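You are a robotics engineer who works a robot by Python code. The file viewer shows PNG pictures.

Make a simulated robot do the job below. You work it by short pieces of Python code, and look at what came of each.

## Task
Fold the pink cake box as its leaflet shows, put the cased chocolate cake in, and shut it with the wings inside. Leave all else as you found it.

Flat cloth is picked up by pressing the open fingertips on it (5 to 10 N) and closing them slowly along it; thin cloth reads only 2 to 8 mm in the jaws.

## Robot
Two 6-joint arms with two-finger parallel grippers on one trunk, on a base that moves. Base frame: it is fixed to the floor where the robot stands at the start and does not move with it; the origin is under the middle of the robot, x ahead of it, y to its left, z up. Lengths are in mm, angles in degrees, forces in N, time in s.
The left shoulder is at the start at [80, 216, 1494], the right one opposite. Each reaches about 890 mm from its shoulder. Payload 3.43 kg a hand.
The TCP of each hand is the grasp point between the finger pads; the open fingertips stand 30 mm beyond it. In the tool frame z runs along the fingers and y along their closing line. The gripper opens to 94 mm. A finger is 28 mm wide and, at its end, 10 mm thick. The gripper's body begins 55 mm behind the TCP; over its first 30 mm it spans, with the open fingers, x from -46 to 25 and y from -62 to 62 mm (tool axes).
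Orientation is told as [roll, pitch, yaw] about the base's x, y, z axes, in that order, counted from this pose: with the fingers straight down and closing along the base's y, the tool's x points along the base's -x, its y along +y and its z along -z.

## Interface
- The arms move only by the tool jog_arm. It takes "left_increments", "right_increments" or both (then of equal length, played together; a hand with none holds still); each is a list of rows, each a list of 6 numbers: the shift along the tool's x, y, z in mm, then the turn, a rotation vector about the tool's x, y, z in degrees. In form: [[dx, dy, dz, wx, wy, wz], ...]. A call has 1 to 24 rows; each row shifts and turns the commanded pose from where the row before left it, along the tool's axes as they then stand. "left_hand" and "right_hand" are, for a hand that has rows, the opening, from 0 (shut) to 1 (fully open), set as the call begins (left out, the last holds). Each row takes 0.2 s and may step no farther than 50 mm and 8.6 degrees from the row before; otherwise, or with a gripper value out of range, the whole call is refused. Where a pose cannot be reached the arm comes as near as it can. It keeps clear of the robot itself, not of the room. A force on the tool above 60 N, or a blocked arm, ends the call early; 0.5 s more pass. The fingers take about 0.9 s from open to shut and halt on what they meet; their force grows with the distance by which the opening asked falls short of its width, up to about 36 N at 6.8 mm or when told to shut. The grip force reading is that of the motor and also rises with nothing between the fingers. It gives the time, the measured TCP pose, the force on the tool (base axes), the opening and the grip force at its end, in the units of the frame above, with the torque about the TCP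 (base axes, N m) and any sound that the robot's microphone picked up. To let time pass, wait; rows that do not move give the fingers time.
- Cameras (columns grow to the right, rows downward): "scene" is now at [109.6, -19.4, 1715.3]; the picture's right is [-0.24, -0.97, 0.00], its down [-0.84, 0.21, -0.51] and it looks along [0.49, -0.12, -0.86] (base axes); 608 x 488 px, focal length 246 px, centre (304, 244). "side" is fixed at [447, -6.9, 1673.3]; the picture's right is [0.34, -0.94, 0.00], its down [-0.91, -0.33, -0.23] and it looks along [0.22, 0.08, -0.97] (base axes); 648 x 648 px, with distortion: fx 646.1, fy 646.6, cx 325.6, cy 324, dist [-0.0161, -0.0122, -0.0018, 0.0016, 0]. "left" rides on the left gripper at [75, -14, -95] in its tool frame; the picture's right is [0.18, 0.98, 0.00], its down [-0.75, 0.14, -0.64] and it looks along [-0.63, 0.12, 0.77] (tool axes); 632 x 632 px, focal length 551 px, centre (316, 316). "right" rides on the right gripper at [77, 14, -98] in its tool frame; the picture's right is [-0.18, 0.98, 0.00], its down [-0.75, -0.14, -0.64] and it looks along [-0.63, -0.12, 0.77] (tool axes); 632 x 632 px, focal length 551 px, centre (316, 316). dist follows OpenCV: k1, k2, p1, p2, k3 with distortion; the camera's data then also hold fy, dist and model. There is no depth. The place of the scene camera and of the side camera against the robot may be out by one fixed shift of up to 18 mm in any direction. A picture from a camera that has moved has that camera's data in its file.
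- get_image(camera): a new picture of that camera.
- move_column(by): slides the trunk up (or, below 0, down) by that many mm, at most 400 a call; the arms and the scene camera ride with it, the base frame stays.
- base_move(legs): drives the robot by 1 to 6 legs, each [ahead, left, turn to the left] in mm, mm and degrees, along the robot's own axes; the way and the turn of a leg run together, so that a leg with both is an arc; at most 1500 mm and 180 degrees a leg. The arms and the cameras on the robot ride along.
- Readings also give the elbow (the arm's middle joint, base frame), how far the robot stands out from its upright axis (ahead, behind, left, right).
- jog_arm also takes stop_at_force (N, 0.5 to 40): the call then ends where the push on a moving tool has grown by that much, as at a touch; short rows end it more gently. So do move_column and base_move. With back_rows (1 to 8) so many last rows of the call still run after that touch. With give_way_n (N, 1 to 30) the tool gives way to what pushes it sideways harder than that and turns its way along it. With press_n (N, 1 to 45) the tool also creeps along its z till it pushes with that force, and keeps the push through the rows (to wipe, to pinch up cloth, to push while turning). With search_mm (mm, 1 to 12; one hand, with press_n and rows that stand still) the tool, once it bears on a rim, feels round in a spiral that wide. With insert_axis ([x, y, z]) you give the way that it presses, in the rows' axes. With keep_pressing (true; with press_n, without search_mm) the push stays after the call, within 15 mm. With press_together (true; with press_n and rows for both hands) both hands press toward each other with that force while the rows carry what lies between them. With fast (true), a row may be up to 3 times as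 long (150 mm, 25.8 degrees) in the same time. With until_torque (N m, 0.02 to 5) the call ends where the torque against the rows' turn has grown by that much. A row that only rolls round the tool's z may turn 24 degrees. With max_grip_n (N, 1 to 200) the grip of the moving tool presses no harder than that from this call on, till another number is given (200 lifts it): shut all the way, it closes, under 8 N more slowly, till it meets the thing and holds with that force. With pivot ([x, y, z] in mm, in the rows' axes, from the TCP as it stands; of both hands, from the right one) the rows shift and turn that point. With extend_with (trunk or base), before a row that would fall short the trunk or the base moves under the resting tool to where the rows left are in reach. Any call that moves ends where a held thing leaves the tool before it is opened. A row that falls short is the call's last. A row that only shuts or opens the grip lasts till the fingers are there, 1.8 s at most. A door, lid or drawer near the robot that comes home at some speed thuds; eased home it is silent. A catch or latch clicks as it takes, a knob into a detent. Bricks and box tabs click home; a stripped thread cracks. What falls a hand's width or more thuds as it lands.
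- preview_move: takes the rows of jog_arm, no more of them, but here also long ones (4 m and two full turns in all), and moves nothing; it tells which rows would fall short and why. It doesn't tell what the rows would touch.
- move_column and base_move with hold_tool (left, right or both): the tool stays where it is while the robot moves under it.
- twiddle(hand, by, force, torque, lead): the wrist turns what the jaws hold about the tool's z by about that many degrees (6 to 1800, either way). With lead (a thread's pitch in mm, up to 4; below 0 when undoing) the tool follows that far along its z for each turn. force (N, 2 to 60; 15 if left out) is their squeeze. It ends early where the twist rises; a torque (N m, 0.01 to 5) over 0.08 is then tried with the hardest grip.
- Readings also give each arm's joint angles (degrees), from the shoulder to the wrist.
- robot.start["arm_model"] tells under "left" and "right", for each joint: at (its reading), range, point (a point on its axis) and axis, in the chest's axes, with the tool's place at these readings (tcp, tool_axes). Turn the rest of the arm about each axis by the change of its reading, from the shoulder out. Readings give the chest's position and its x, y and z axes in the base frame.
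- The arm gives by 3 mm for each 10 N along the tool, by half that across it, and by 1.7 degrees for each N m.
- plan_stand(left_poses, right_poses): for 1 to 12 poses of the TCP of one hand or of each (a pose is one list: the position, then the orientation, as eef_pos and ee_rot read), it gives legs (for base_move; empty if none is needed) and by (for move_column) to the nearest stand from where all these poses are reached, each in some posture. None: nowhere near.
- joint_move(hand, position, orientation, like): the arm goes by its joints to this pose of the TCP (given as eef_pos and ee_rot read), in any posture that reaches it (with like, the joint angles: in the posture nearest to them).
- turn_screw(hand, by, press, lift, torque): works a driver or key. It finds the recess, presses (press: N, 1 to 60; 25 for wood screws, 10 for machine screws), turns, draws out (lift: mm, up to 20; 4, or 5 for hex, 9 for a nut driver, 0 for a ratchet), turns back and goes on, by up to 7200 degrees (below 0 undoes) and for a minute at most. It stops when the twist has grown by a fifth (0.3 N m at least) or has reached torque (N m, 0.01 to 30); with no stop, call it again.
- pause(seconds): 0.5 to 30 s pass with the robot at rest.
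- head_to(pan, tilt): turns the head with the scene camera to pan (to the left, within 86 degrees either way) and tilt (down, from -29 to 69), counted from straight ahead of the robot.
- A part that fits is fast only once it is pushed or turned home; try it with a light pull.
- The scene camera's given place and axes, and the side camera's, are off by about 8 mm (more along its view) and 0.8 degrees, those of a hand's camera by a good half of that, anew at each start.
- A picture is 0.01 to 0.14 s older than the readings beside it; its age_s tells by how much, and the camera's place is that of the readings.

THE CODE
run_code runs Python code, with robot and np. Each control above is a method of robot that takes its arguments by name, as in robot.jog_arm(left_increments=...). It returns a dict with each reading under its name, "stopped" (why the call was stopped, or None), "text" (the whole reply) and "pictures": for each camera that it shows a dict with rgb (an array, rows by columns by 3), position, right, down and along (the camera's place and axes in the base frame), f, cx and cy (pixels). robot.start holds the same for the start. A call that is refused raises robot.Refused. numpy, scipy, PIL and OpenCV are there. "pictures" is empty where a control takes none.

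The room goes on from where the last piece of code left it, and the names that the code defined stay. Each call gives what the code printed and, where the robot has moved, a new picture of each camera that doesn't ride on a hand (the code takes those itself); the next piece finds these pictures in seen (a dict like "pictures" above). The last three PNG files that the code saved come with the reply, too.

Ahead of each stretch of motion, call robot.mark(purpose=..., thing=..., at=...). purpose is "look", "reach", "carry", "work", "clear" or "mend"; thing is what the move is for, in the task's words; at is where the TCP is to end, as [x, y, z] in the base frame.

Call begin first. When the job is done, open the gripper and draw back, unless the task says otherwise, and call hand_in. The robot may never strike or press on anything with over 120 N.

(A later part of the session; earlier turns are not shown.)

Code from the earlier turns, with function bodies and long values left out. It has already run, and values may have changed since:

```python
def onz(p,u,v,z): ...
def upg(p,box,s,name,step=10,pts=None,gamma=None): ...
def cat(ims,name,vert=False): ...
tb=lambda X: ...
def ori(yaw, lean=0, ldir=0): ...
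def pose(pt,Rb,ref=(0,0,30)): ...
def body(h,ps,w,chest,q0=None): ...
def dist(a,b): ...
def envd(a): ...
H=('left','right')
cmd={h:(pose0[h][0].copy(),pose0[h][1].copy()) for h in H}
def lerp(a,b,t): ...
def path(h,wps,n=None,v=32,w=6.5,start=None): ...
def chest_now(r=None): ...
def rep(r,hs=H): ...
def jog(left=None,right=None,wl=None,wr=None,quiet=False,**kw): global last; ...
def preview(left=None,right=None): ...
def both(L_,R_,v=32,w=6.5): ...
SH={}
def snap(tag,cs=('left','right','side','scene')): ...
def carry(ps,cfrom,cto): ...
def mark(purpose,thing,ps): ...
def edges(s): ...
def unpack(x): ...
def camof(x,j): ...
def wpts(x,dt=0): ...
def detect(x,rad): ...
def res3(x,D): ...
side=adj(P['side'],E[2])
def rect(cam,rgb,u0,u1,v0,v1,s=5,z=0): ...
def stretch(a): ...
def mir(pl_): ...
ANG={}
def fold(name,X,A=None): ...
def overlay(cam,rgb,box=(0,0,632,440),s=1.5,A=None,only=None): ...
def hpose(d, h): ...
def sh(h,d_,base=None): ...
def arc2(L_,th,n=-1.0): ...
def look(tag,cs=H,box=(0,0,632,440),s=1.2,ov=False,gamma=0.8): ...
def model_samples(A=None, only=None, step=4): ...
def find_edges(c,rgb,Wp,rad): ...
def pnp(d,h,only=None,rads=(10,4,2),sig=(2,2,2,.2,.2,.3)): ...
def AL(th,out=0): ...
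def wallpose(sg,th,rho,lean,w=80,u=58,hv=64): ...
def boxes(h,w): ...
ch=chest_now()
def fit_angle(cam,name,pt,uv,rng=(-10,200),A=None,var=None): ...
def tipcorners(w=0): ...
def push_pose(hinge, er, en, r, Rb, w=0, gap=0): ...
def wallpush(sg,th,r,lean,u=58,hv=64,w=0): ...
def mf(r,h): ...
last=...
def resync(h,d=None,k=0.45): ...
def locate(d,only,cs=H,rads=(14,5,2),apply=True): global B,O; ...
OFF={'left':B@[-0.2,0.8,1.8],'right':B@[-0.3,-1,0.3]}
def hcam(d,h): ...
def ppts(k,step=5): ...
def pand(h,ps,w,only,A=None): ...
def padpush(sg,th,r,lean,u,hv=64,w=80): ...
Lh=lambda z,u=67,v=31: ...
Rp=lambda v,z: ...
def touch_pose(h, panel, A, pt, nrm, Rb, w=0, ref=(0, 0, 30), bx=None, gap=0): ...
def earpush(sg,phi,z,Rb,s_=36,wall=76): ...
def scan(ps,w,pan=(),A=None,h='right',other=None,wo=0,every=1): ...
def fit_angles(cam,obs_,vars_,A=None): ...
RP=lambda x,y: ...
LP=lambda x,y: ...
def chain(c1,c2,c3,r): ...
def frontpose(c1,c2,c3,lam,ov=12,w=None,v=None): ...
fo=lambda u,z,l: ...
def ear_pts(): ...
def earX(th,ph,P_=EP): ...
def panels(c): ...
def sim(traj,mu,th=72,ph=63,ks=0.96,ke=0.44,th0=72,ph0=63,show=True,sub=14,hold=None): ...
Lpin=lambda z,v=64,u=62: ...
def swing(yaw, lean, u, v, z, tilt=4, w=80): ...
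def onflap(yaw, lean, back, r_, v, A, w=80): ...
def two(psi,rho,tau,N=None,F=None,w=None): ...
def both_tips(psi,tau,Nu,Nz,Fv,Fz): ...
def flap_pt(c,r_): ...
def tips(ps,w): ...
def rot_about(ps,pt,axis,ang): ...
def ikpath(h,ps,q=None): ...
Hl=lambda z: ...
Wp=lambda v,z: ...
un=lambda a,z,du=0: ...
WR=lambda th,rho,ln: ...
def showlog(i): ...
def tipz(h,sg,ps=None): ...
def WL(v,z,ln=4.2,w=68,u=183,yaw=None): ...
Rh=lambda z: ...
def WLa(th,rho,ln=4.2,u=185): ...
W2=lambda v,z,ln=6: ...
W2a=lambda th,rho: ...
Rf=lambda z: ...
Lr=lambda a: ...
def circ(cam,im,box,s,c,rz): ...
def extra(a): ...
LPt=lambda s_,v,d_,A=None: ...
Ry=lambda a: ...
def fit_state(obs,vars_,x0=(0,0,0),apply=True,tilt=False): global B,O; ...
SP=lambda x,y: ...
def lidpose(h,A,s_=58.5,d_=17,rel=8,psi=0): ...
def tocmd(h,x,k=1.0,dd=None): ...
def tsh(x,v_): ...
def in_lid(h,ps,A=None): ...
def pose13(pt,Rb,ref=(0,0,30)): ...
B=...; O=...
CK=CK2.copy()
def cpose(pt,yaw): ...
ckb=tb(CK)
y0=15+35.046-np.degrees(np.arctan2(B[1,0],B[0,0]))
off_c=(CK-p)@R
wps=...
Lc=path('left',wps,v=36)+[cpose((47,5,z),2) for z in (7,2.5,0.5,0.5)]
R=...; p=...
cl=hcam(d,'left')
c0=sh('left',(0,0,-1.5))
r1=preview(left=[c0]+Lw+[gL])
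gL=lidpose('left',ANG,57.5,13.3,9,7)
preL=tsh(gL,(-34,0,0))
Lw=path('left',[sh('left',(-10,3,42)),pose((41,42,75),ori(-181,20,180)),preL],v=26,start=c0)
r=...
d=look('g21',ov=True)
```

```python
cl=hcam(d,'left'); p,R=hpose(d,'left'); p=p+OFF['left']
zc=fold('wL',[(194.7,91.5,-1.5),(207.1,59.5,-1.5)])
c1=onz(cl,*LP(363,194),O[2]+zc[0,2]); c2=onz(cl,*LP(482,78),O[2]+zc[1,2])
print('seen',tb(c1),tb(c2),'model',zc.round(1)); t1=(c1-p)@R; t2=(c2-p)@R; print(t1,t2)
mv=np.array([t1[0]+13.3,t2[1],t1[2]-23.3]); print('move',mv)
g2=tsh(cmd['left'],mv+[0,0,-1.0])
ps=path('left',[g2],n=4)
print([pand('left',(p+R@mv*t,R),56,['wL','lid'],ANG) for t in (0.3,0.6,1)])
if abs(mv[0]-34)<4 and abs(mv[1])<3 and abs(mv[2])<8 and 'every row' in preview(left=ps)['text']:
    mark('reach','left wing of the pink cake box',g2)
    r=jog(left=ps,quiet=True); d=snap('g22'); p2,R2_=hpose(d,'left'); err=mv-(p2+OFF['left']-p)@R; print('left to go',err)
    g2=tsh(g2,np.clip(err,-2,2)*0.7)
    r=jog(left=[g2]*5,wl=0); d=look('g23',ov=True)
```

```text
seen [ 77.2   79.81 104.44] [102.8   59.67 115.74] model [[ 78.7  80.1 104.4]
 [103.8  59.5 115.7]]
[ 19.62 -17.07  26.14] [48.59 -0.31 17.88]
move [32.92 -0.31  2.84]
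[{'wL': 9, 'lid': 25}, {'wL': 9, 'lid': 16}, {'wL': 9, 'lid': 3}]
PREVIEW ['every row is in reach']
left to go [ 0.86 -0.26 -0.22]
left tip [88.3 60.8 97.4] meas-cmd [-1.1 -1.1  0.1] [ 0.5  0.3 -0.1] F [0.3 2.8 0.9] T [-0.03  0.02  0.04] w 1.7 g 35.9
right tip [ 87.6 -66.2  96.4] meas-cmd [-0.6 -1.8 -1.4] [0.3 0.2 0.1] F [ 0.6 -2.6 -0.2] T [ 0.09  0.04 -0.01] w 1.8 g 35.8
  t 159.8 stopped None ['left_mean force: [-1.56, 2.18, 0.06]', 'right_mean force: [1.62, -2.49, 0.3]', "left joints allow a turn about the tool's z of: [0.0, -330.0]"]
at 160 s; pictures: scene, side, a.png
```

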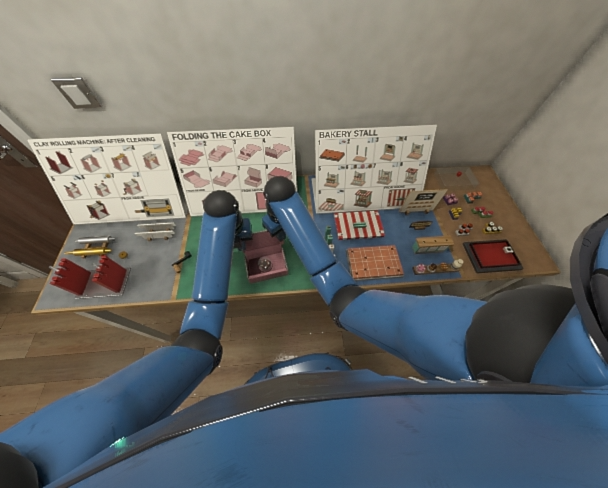

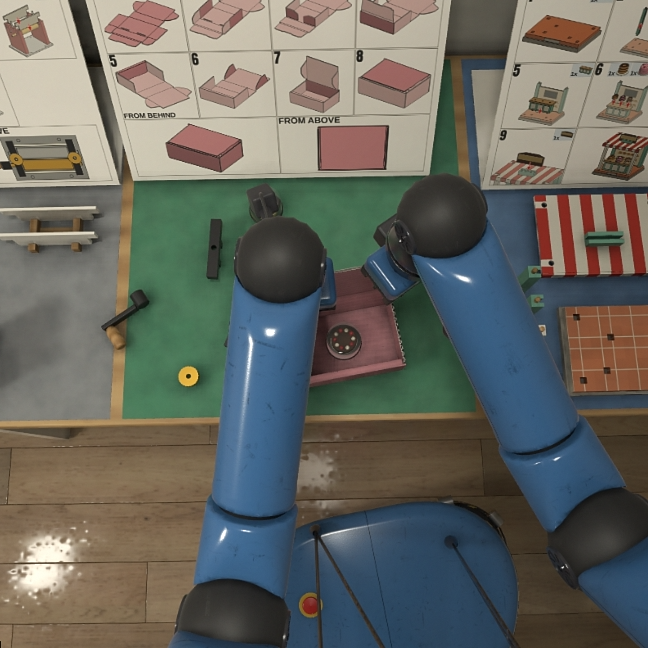

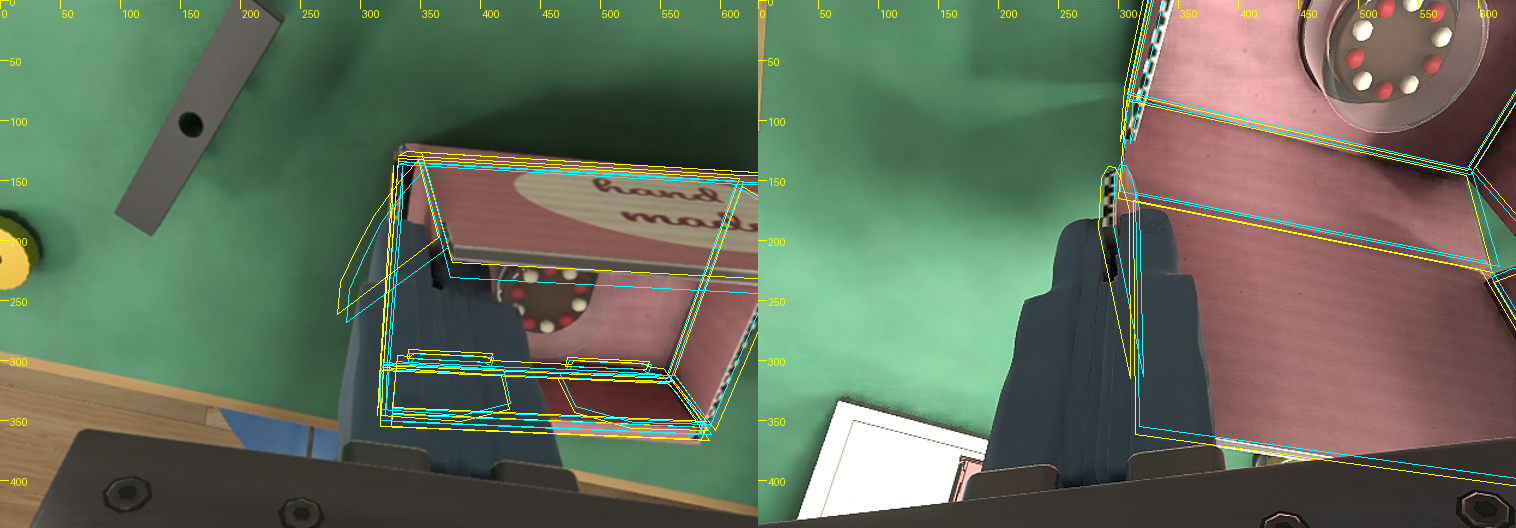

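```python
cl=hcam(d,'left'); cr=hcam(d,'right')
obs=[('floor',(86.5,62.5,0),RP(1474,178),cr),('back',(132.3,64,0),RP(1498,269),cr),('sR',(85.7,-104,-1.5),RP(1133,139),cr),('lid',(222.4,59.5,-3),LP(450,257),cl),('front',(-44,-64,-3),LP(700,444),cl),('front',(-44,-64,-3),np.array([406.5,366]),side)]
fit_state(obs,['back','lid'],x0=(0,2,-1.5))
for h in H:
    p,R=hpose(d,h); t,M=in_lid(h,(p+OFF[h],R)); print(h,t,M.tolist())
    Mx=in_lid(h,(p,R*100))[1]/100
    ANG['wL' if h=='left' else 'wR']=90-float(np.degrees(np.arctan2(abs(Mx[2,1]),abs(Mx[1,1]))))
print(ANG)
def frame(k,A):
    X=fold(k,[(0,0,0),(1,0,0),(0,1,0),(0,0,1)],A)@B.T+O; return X[0],(X[1:]-X[0]).T
A0=dict(ANG); C0=dict(cmd); F0={k:frame(k,A0) for k in('wL','wR')}
def wingcmd(h,A):
    k='wL' if h=='left' else 'wR'; p0,R0_=F0[k]; p1,R1_=frame(k,A); T=R1_@R0_.T
    return p1+T@(C0[h][0]-p0),T@C0[h][1]
def Aof(e):
    e0=180-A0['back']-A0['lid']; t=min(1,(e0-e)/(e0-58)); bk=A0['back']+(87-A0['back'])*min(1,(e0-e)/25)
    return dict(A0,back=bk,lid=180-e-bk,wL=A0['wL']+(90.5-A0['wL'])*t,wR=A0['wR']+(90.5-A0['wR'])*t)
ql,qr=last['left_joint angles'],last['right_joint angles']
TO={h:hpose(d,h)[0]+OFF[h]-cmd[h][0] for h in H}
for e in (90,80,70,60,50,45,35,30,27,25):
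    A=Aof(e); xl,xr=wingcmd('left',A),wingcmd('right',A); a=body('left',xl,3,ch,ql); b=body('right',xr,3,ch,qr); ql,qr=a['q'],b['q']
    tr=lambda h,x:(x[0]+x[1]@C0[h][1].T@TO[h],x[1])
    print(e,'gap',round(dist(a,b)),round(a['mar']),round(b['mar']),envd(a),envd(b),extra(a)[1],extra(b)[1],pand('left',tr('left',xl),3,['sL','top'],A),pand('right',tr('right',xr),3,['sR','top'],A))
E1=(91,87,82,77,72,67,62,57,52,48,46)
lp=[wingcmd('left',Aof(e)) for e in E1+(40,34,27)]; rp=[wingcmd('right',Aof(e)) for e in E1+(40,34,27)]
r1=preview(lp,rp)
cat([overlay(hcam(d,h),d[h]['rgb'],(200,0,632,440),1.6) for h in H],'a.png')
```

```text
move [ 0.2  3.1 -1.2  0.   0.  -0. ] {'back': np.float64(73.5), 'lid': np.float64(14.2)} res [-3.5 -2.9  0.5  0.4 -1.5  0.7 -1.6 -0.2 -1.6  0.4 -0.5 -0.3  0.1  0.2 -0.1]
left [58.  60.5 15.9] [[0.15, -0.01, -0.99], [-0.1, -0.99, -0.01], [-0.98, 0.1, -0.15]]
right [ 56.3 -66.6  13.5] [[-0.12, -0.0, -0.99], [-0.41, 0.91, 0.05], [0.9, 0.41, -0.11]]
{'sL': 88, 'sR': 88, 'eR': 90, 'eL': 90, 'front': 90, 'top': 90, 'inner': 90, 'wR': 65.72627574255742, 'wL': 84.10525735496121, 'back': 73.50969054145372, 'lid': 14.188798470246317}
90 gap 23 6 10 ('bar1', 82) ('posts', 87) 180 181 {'sL': 56, 'top': 85} {'sR': 55, 'top': 84}
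80 gap 20 10 18 ('bar1', 86) ('posts', 82) 166 169 {'sL': 51, 'top': 72} {'sR': 50, 'top': 71}
70 gap 19 15 29 ('bar1', 87) ('posts', 79) 148 154 {'sL': 44, 'top': 59} {'sR': 43, 'top': 58}
60 gap 17 23 36 ('bar1', 86) ('posts', 77) 126 126 {'sL': 36, 'top': 48} {'sR': 35, 'top': 48}
50 gap 16 33 37 ('bar1', 84) ('posts', 76) 103 98 {'sL': 26, 'top': 37} {'sR': 25, 'top': 38}
45 gap 16 38 38 ('bar1', 82) ('posts', 76) 90 84 {'sL': 21, 'top': 32} {'sR': 20, 'top': 32}
35 gap 16 44 43 ('bar1', 80) ('posts', 76) 65 60 {'sL': 10, 'top': 19} {'sR': 10, 'top': 20}
30 gap 16 48 47 ('bar1', 79) ('posts', 76) 52 51 {'sL': 5, 'top': 12} {'sR': 5, 'top': 13}
27 gap 16 49 50 ('bar1', 78) ('posts', 76) 45 45 {'sL': 1, 'top': 8} {'sR': 1, 'top': 8}
25 gap 16 49 50 ('bar1', 78) ('posts', 76) 40 42 {'sL': -1, 'top': 5} {'sR': -1, 'top': 5}
PREVIEW ['every row is in reach']
at 160 s; pictures: scene, side, a.png
```

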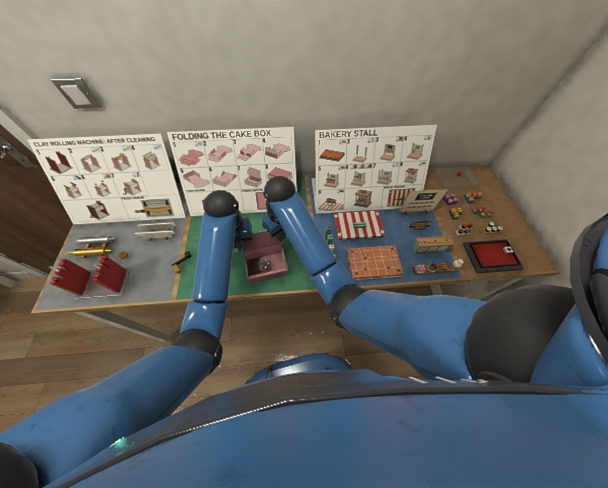

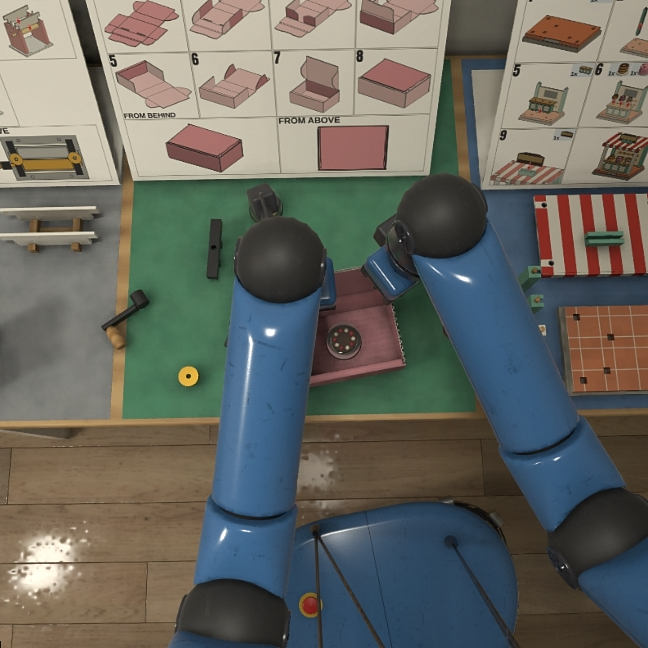

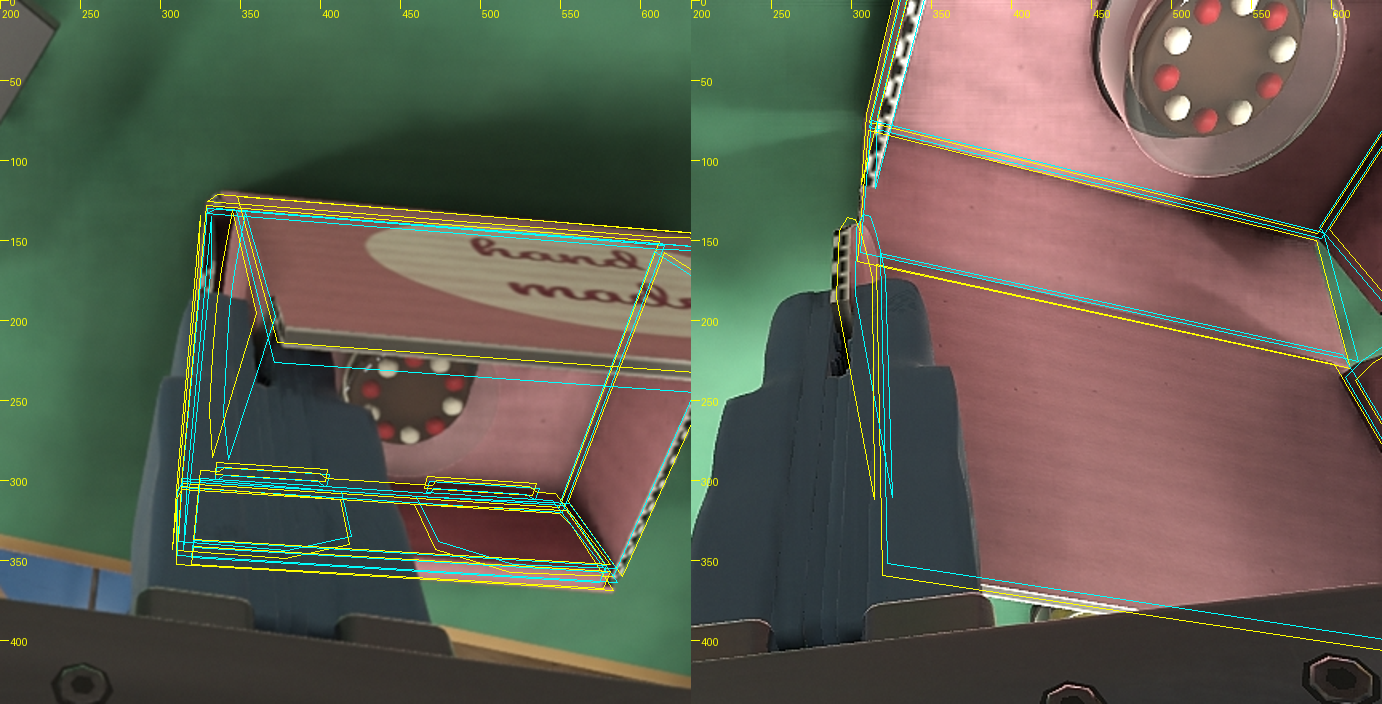

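```python
mark('work','lid and wings of the pink cake box',wingcmd('right',Aof(27)))
r=jog([wingcmd('left',Aof(e)) for e in E1],[wingcmd('right',Aof(e)) for e in E1])
ANG.update(Aof(46))
d=look('g24',box=(0,0,632,480))
cat([overlay(hcam(d,h),d[h]['rgb'],(0,0,632,480),1.2) for h in H],'b.png')
cat([overlay(side,d['side']['rgb'],(270,260,420,410),5),upg(d['side'],(270,260,420,410),5,'tmp_.jpg',step=20,gamma=0.7)],'c.png')
```

```text
left tip [39.6 58.8 72.8] meas-cmd [-1.3  0.   0.3] [ 0.3  0.3 -0.1] F [-0.1  1.2  0.6] T [0.05 0.   0.01] w 1.7 g 36.4
right tip [ 39.6 -61.6  71.3] meas-cmd [-0.9 -1.9 -1.7] [-0.2  0.   0.3] F [ 0.4 -0.6  0.3] T [-0.02  0.02  0.04] w 1.8 g 35.8
  t 162.4 stopped None ["left joints allow a turn about the tool's z of: [30.0, -300.0]", "right joints allow a turn about the tool's z of: [130.0, -210.0]"]
at 162 s; pictures: scene, side, a.png, b.png, c.png
```

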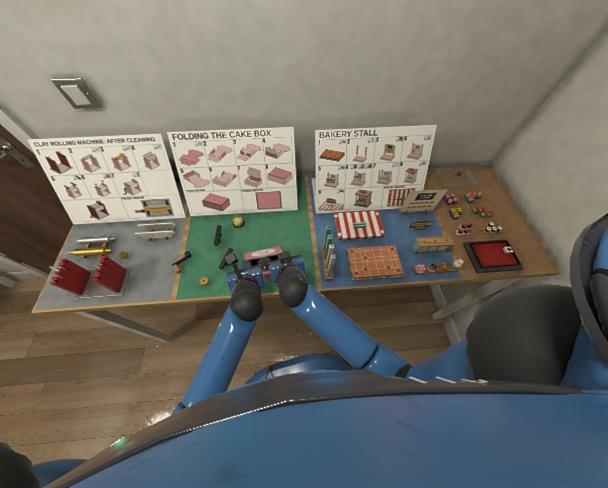

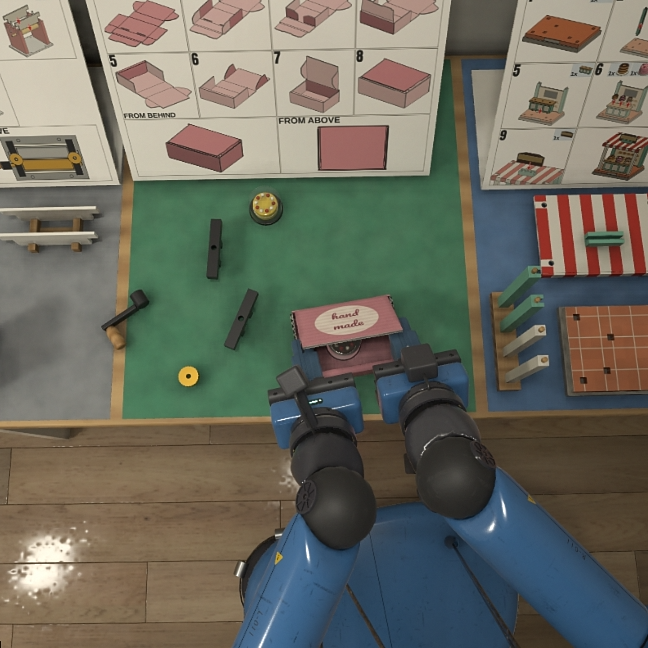

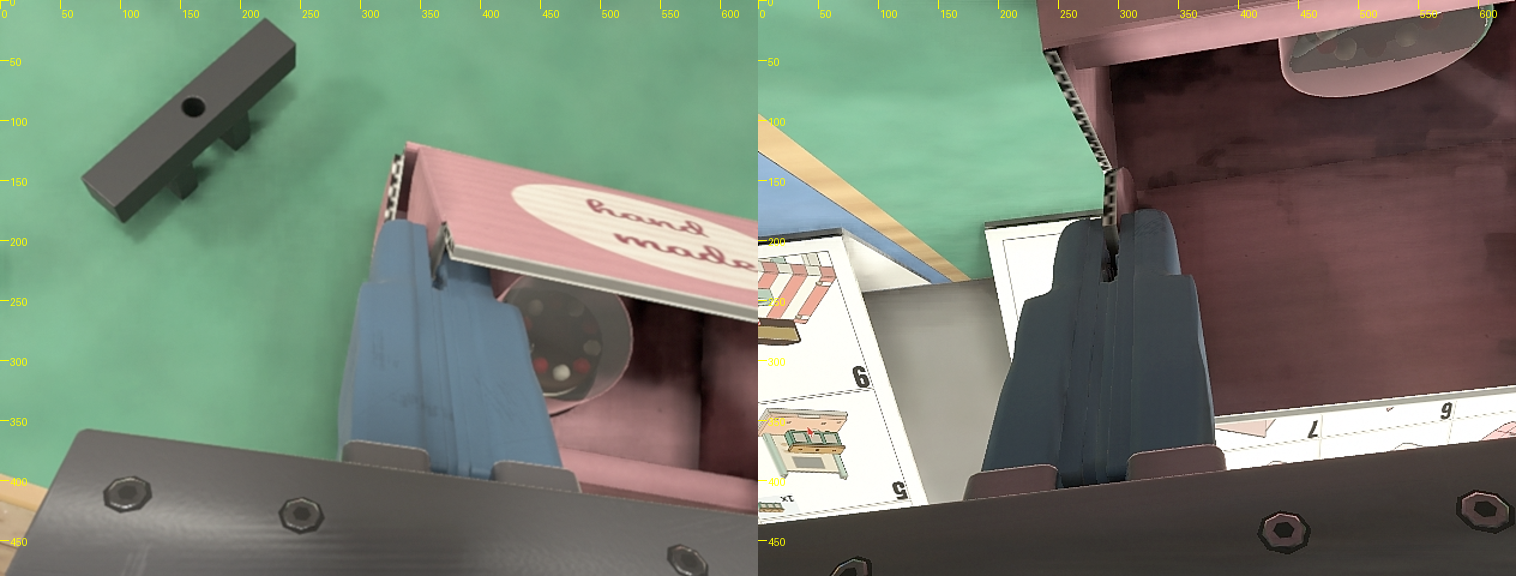

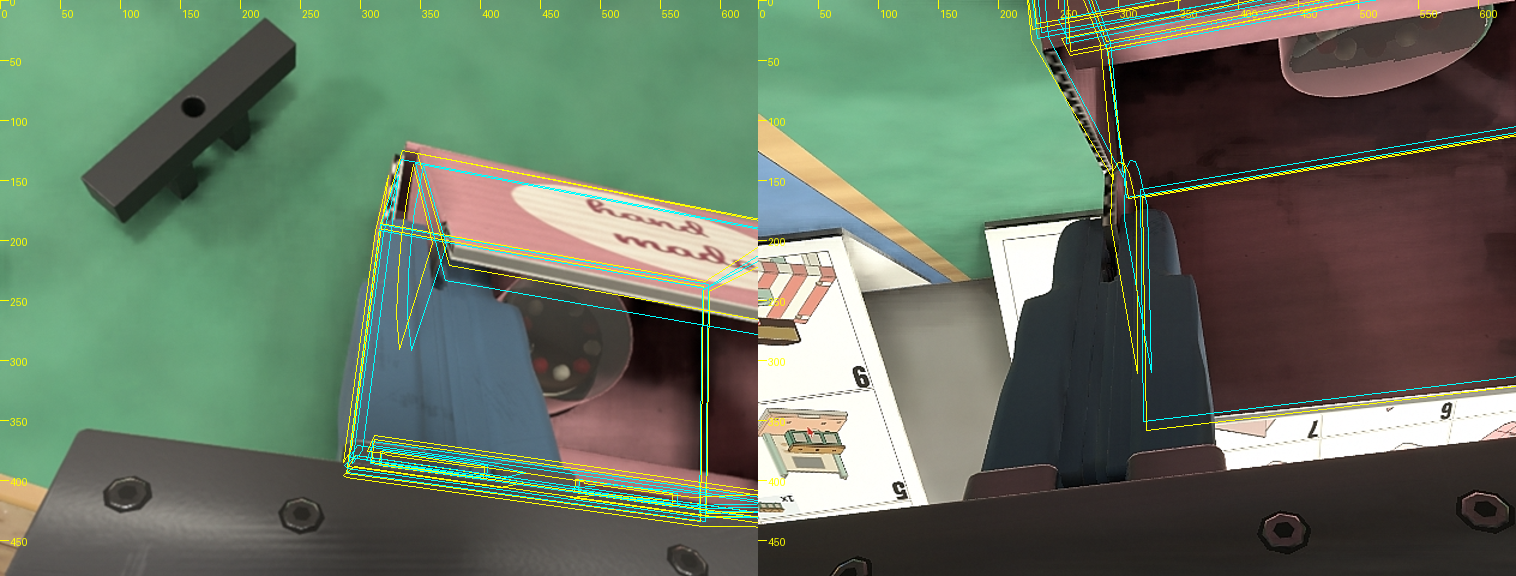

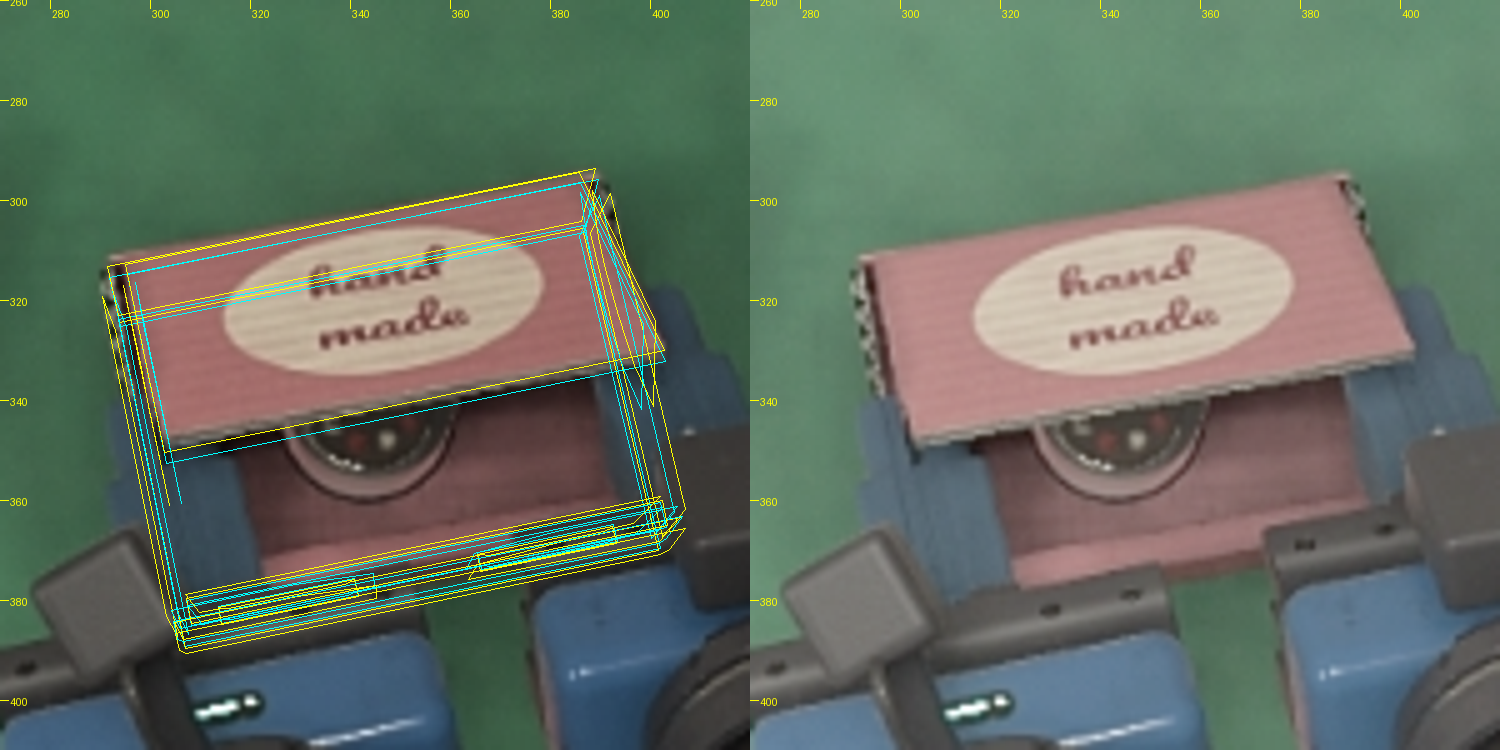

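```python
cl=hcam(d,'left'); cr=hcam(d,'right'); SP=lambda x,y:np.array([(x-750)/5+270,y/5+260])
obs=[('lid',(222.4,59.5,-3),LP(452,249),cl),('back',(132.3,64,-3),LP(407,142),cl),('sL',(85.7,104,-1.5),LP(399,155),cl),('sR',(1.2,-104,-1.5),RP(1050,51),cr),
('lid',(222.4,59.5,-3),SP(913,439),side),('lid',(222.4,-59.5,-3),SP(1413,348),side),('back',(132.3,-64,-3),SP(1347,172),side),('back',(132.3,64,-3),SP(859,254),side)]
fit_state(obs,['back','lid'],x0=(3,0,-1))
for h in H:
    p,R=hpose(d,h); t,M=in_lid(h,(p+OFF[h],R)); print(h,t,M.tolist())
A0=dict(ANG); C0=dict(cmd); F0={k:frame(k,A0) for k in('wL','wR')}; e0=180-A0['back']-A0['lid']; print(e0)
Aof=lambda e:dict(A0,lid=180-e-A0['back'])
TO={h:hpose(d,h)[0]+OFF[h]-cmd[h][0] for h in H}
for e in (30,28,27,26):
    A=Aof(e); print(e,pand('left',tr('left',wingcmd('left',A)),3,['sL','top'],A),pand('right',tr('right',wingcmd('right',A)),3,['sR','top'],A),fold('wL',[(175,91.5,-3)],A).round(1))
if abs(e0-46)<2.5:
    E2=(e0-2,e0-6,e0-10,32.5,29.5,28)
    r=jog([wingcmd('left',Aof(e)) for e in E2],[wingcmd('right',Aof(e)) for e in E2]); ANG.update(Aof(28))
    d=look('g25',box=(0,0,632,480))
    cat([overlay(hcam(d,h),d[h]['rgb'],(0,0,632,480),1.2) for h in H],'b.png')
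    cat([overlay(side,d['side']['rgb'],(270,260,420,410),5),upg(d['side'],(270,260,420,410),5,'tmp_.jpg',step=20,gamma=0.7)],'c.png')
```

```text
move [ 6.   0.5 -1.1 -0.   0.  -0. ] {'back': np.float64(92.2), 'lid': np.float64(41.7)} res [-1.  -0.2  0.6  0.7  0.7  0.7  0.2  0.5 -0.3 -0.   0.1 -0.3  0.5 -1.3  0.2  0.  -0.   0.1 -0. ]
left [60.5 59.3 16.5] [[0.15, -0.01, -0.99], [0.02, -1.0, 0.02], [-0.99, -0.02, -0.15]]
right [ 57.1 -60.8  15.9] [[-0.12, 0.0, -0.99], [-0.01, 1.0, 0.0], [0.99, 0.01, -0.12]]
46.098924990525866
30 {'sL': 5, 'top': 11} {'sR': 4, 'top': 11} [[33.3 60.7 36.4]]
28 {'sL': 3, 'top': 8} {'sR': 2, 'top': 8} [[33.6 60.7 34.6]]
27 {'sL': 2, 'top': 7} {'sR': 1, 'top': 7} [[33.8 60.7 33.6]]
26 {'sL': 1, 'top': 5} {'sR': 0, 'top': 6} [[33.9 60.7 32.7]]
left tip [25.9 59.3 56.5] meas-cmd [-1.3  0.4  1.6] [ 0.5  0.2 -0.2] F [ 0.4  0.  -0.2] T [ 0.04  0.09 -0.07] w 1.7 g 36.5
right tip [ 29.9 -61.   55.1] meas-cmd [ 1.  -1.6 -0.7] [-0.1 -0.1  0.4] F [-0.4 -0.  -0.3] T [-0.03 -0.1   0.02] w 1.8 g 36.0
  t 164.2 stopped None ["left joints allow a turn about the tool's z of: [70.0, -270.0]", "right joints allow a turn about the tool's z of: [90.0, -250.0]"]
at 164 s; pictures: scene, side, a.png, b.png, c.png
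```

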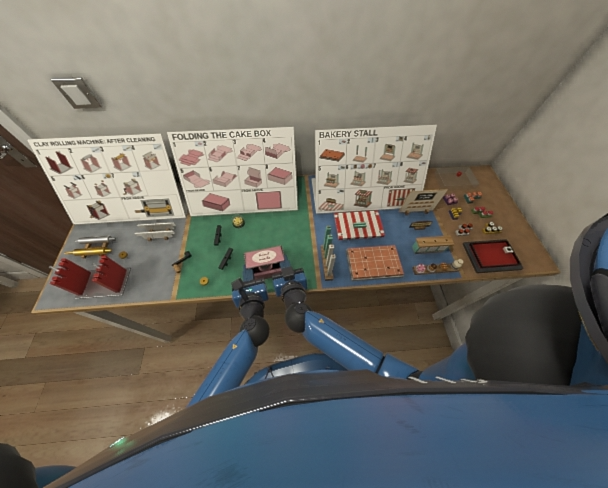

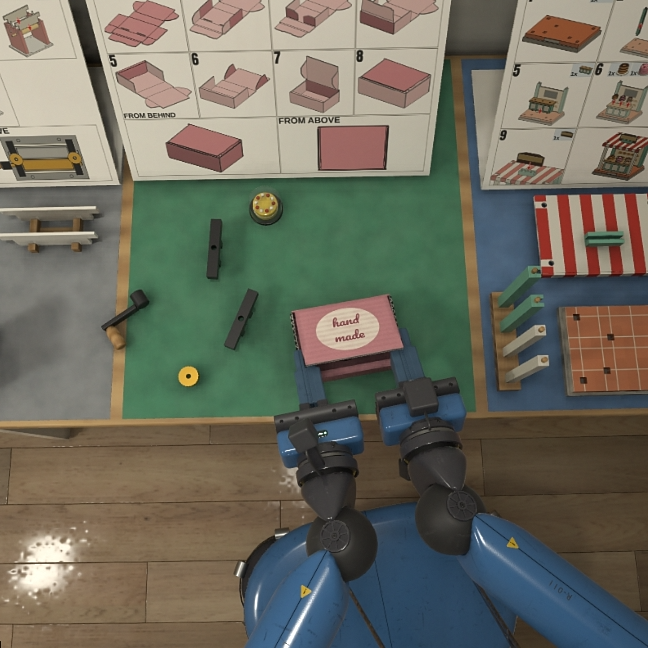

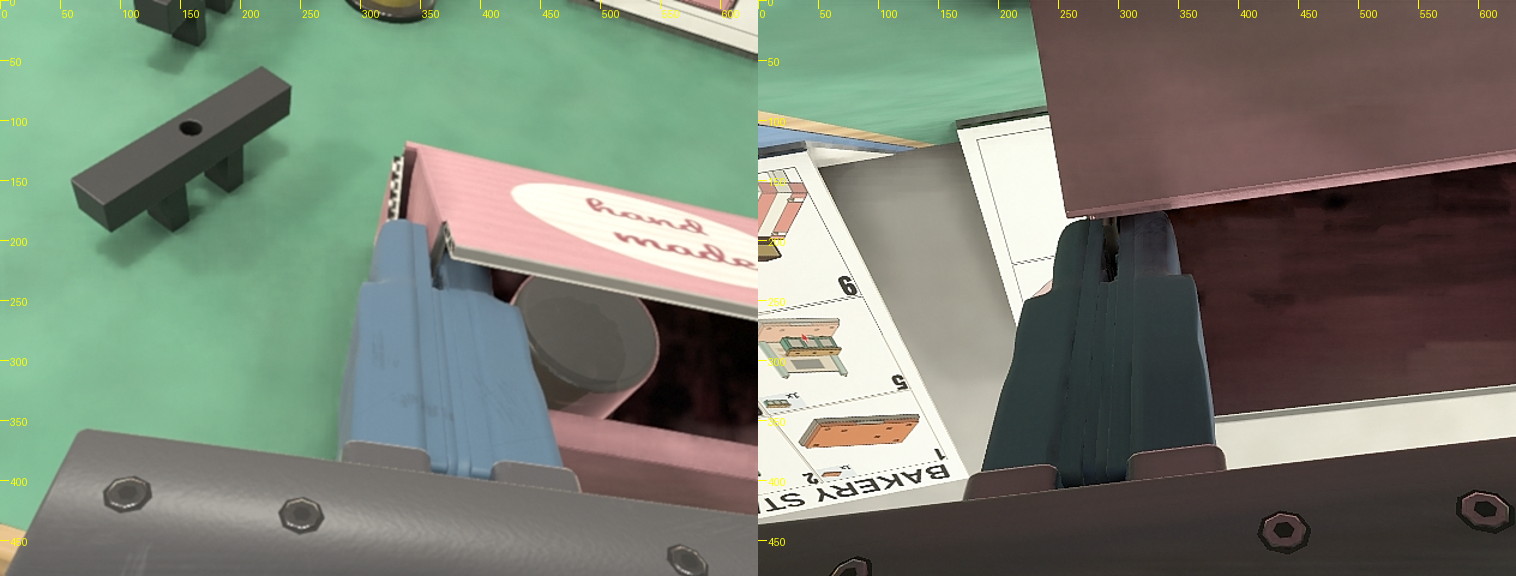

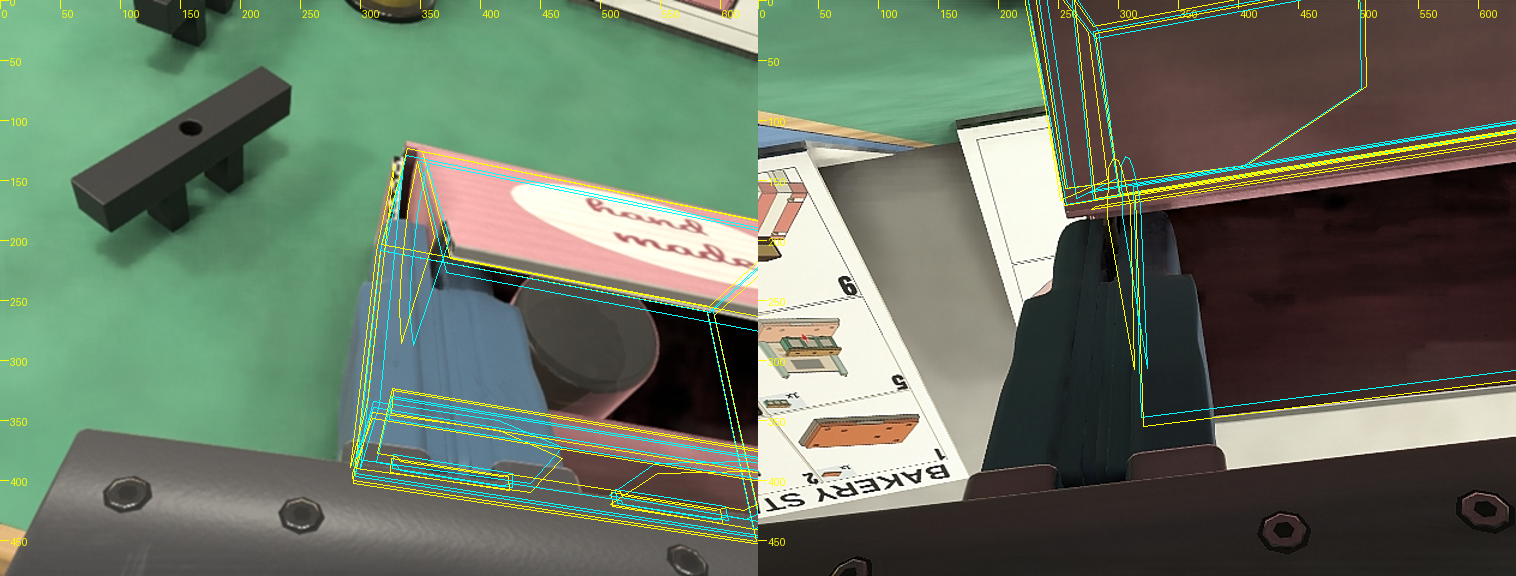

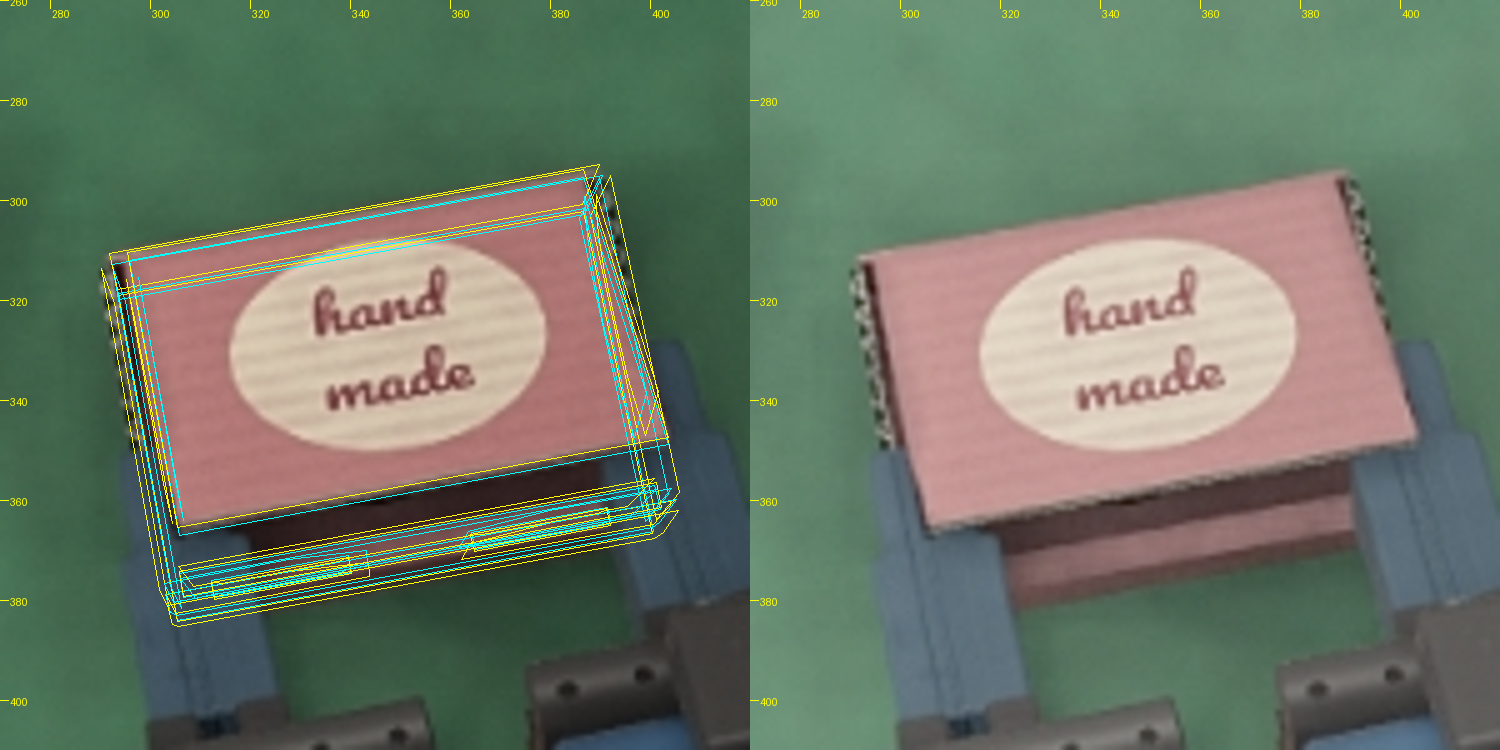

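```python
oP=ori(-188,38,172)
def ontop(e,gap=0,du=0,A=None):
    A=dict(ANG,lid=180-e-ANG['back']); pt=LPt(72,36,-1.5,A); n=LPt(72,36,-2.5,A)-pt
    x=touch_pose('left','lid',A,pt,n,oP,ref=(-13,0,30),gap=gap); return sh('left',(du,0,0),x)
oc=TO['left'].copy(); oc=hpose(d,'left')[0]+OFF['left']-cmd['left'][0]; print('true-cmd',oc@B)
cm=lambda x:(x[0]-oc,x[1])
back_=tsh(cmd['left'],(0,0,-42))
up_=lerp(tsh(cmd['left'],(42,0,-42)),cm(sh('left',(-24,0,24),ontop(28))),0.5)
Lt=path('left',[back_,up_,cm(sh('left',(-10,0,19),ontop(28))),cm(ontop(28,5))],v=20)
scan([(x[0]+oc,x[1]) for x in Lt],14,['lid','wL','sL','top'],ANG,h='left',wo=3)
Rw_=tsh(cmd['right'],(-3,0,-58))
scan([ontop(e) for e in(28,20,10,0)],0,['lid','sL','top'],ANG,h='left',other=Rw_,wo=14)
r1=preview(Lt,[cmd['right']]); r1=preview(right=[Rw_])
```

```text
true-cmd [-0.84  0.87  3.05]
0 [17. 60. 61.] gap 19 ('bar1', 79) m 47 e 0 {'lid': 0, 'wL': 5, 'sL': 8, 'top': 10}
1 [-1. 59. 67.] gap 19 ('bar1', 91) m 45 e 0 {'lid': 3, 'wL': 15, 'sL': 15, 'top': 13}
2 [-12.  58.  74.] gap 19 ('bar1', 102) m 41 e 0 {'lid': 11, 'wL': 27, 'sL': 26, 'top': 24}
3 [-9. 53. 81.] gap 16 ('bar1', 106) m 36 e 0 {'lid': 9, 'wL': 24, 'sL': 31, 'top': 29}
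4 [-5. 49. 88.] gap 14 ('bar1', 110) m 32 e 0 {'lid': 9, 'wL': 24, 'sL': 37, 'top': 36}
5 [-3. 44. 86.] gap 12 ('bar1', 112) m 31 e 0 {'lid': 4, 'wL': 19, 'sL': 36, 'top': 34}
6 [ 0. 40. 77.] gap 9 ('bar1', 110) m 26 e 0 {'lid': -4, 'wL': 10, 'sL': 28, 'top': 26}
7 [ 3. 35. 68.] gap 7 ('bar1', 109) m 20 e 0 {'lid': -3, 'wL': 8, 'sL': 23, 'top': 18}
8 [ 8. 35. 52.] gap 5 ('bar1', 100) m 19 e 0 {'lid': 1, 'wL': 7, 'sL': 12, 'top': 2}
9 [11. 35. 43.] gap 4 ('bar1', 96) m 19 e 0 {'lid': 4, 'wL': 7, 'sL': 11, 'top': -6}
0 [13. 35. 47.] gap 9 ('bar1', 103) m 18 e 0 {'lid': 0, 'sL': 18, 'top': -2}
1 [12. 35. 30.] gap 9 ('bar1', 100) m 19 e 0 {'lid': 11, 'sL': 15, 'top': -6}
2 [15. 35.  6.] gap 13 ('bar1', 97) m 21 e 0 {'lid': 19, 'sL': 12, 'top': -8}
3 [24. 35. -8.] gap 21 ('bar1', 89) m 20 e 0 {'lid': 13, 'sL': 10, 'top': -9}
PREVIEW ['every row is in reach']
PREVIEW ['every row is in reach']
at 164 s; pictures: scene, side
```

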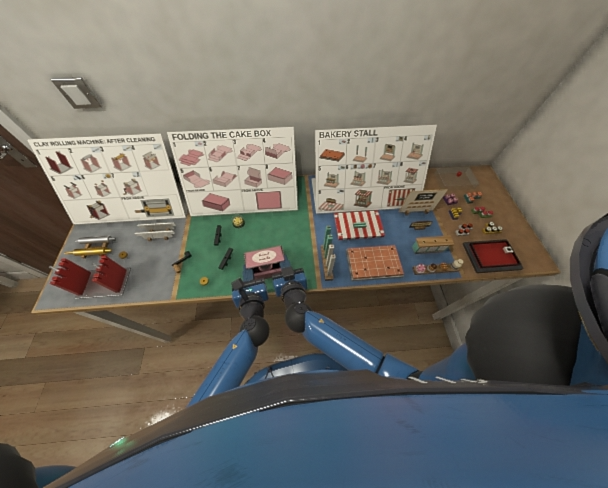

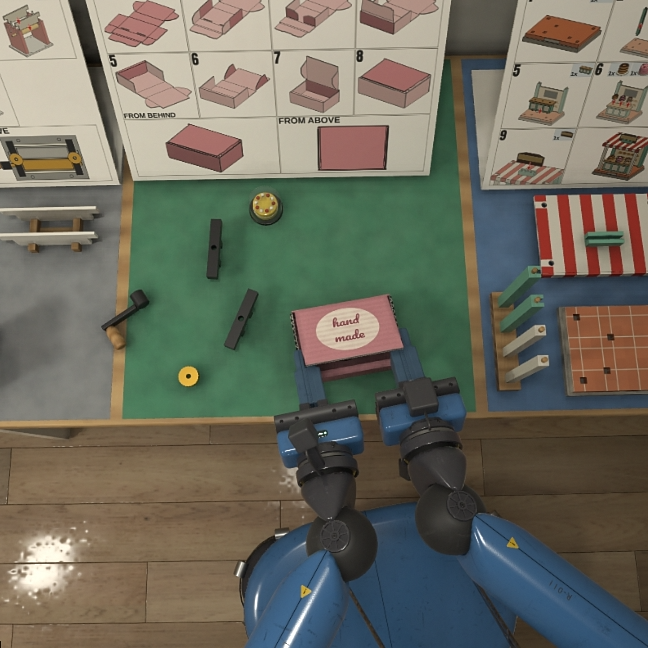

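```python
oP=ori(-184,38,176)
def ontop(e,gap=0,du=0):
    A=dict(ANG,lid=180-e-ANG['back']); pt=LPt(72,40,-1.5,A); n=LPt(72,40,-0.5,A)-pt
    x=touch_pose('left','lid',A,pt,n,oP,w=14,ref=(-13,0,30),gap=gap); return sh('left',(du,0,0),x)
up_=lerp(tsh(cmd['left'],(42,0,-44)),cm(sh('left',(-26,0,22),ontop(28))),0.5)
Lt=path('left',[back_,up_,cm(sh('left',(-10,0,19),ontop(28))),cm(ontop(28,5))],v=20)
scan([(x[0]+oc,x[1]) for x in Lt],14,['lid','wL','sL','top'],ANG,h='left',wo=3)
scan([ontop(e) for e in(28,20,10,0)],14,['sL','top'],ANG,h='left',other=Rw_,wo=14)
scan([ontop(28)],14,['lid'],ANG,h='left',wo=14)
r1=preview(Lt,[cmd['right']])
```

```text
0 [18. 60. 61.] gap 19 ('bar1', 79) m 47 e 0 {'lid': 0, 'wL': 5, 'sL': 7, 'top': 10}
1 [ 1. 59. 67.] gap 19 ('bar1', 90) m 45 e 0 {'lid': 3, 'wL': 14, 'sL': 14, 'top': 13}
2 [-12.  58.  74.] gap 19 ('bar1', 102) m 42 e 0 {'lid': 11, 'wL': 27, 'sL': 27, 'top': 24}
3 [-6. 55. 88.] gap 17 ('bar1', 106) m 36 e 0 {'lid': 10, 'wL': 25, 'sL': 36, 'top': 35}
4 [  1.  52. 101.] gap 15 ('bar1', 112) m 31 e 0 {'lid': 11, 'wL': 26, 'sL': 49, 'top': 48}
5 [  7.  48. 109.] gap 20 ('bar1', 117) m 28 e 0 {'lid': 13, 'wL': 27, 'sL': 57, 'top': 57}
6 [ 14.  44. 107.] gap 28 ('bar1', 116) m 27 e 0 {'lid': 10, 'wL': 22, 'sL': 57, 'top': 56}
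7 [ 21.  41. 106.] gap 37 ('bar1', 116) m 21 e 0 {'lid': 10, 'wL': 19, 'sL': 57, 'top': 56}
8 [31. 39. 98.] gap 36 ('bar1', 108) m 19 e 0 {'lid': 8, 'wL': 10, 'sL': 50, 'top': 50}
9 [37. 39. 91.] gap 32 ('bar1', 102) m 19 e 0 {'lid': 5, 'wL': 6, 'sL': 43, 'top': 46}
0 [34. 39. 87.] gap 44 ('bar1', 101) m 19 e 0 {'sL': 38, 'top': 41}
1 [30. 39. 78.] gap 36 ('bar1', 98) m 20 e 0 {'sL': 29, 'top': 31}
2 [26. 39. 66.] gap 26 ('bar1', 94) m 21 e 0 {'sL': 18, 'top': 18}
3 [25. 39. 53.] gap 17 ('bar1', 89) m 22 e 0 {'sL': 9, 'top': 8}
0 [34. 39. 87.] gap 27 ('bar1', 101) m 19 e 0 {'lid': 0}
PREVIEW ['every row is in reach']
at 164 s; pictures: scene, side
```

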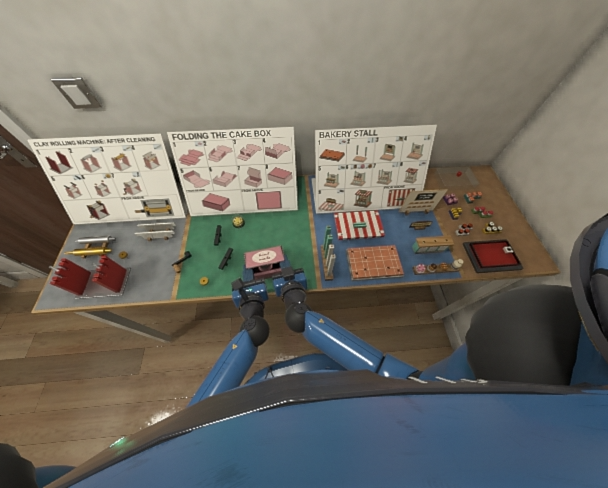

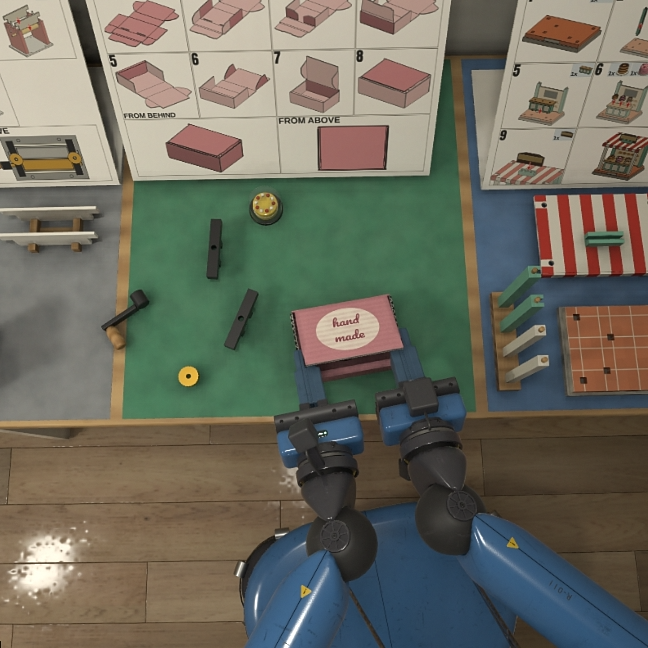

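```python
mark('clear','left wing of the pink cake box',back_)
r=jog(left=[cmd['left']]*3,wl=16)
d=look('g26',box=(0,0,632,480))
cat([upg(SH[k]['left'],(290,100,420,260),5,'tmp_.jpg',step=20,gamma=0.7) for k in('g25','g26')],'b.png')
cat([upg(SH[k]['side'],(270,260,420,410),5,'tmp_.jpg',step=20,gamma=0.7) for k in('g25','g26')],'c.png')
```

```text
left tip [25.9 59.3 56.3] meas-cmd [-1.3  0.4  1.4] [ 0.5  0.2 -0.2] F [-0.5  0.2  0.3] T [0.02 0.01 0.01] w 15.7 g 0.0
right tip [ 29.9 -61.   55.1] meas-cmd [ 1.  -1.6 -0.6] [-0.2  0.1  0.4] F [-0.1 -0.2  0.1] T [-0.05 -0.02  0.03] w 1.8 g 36.0
  t 165.3 stopped None ['left_mean force: [-0.01, 0.31, -0.15]', 'right_mean force: [-0.05, -0.01, 0.75]', "left joints allow a turn about the tool's z of: [70.0, -270.0]"]
at 165 s; pictures: scene, side, a.png, b.png, c.png
```

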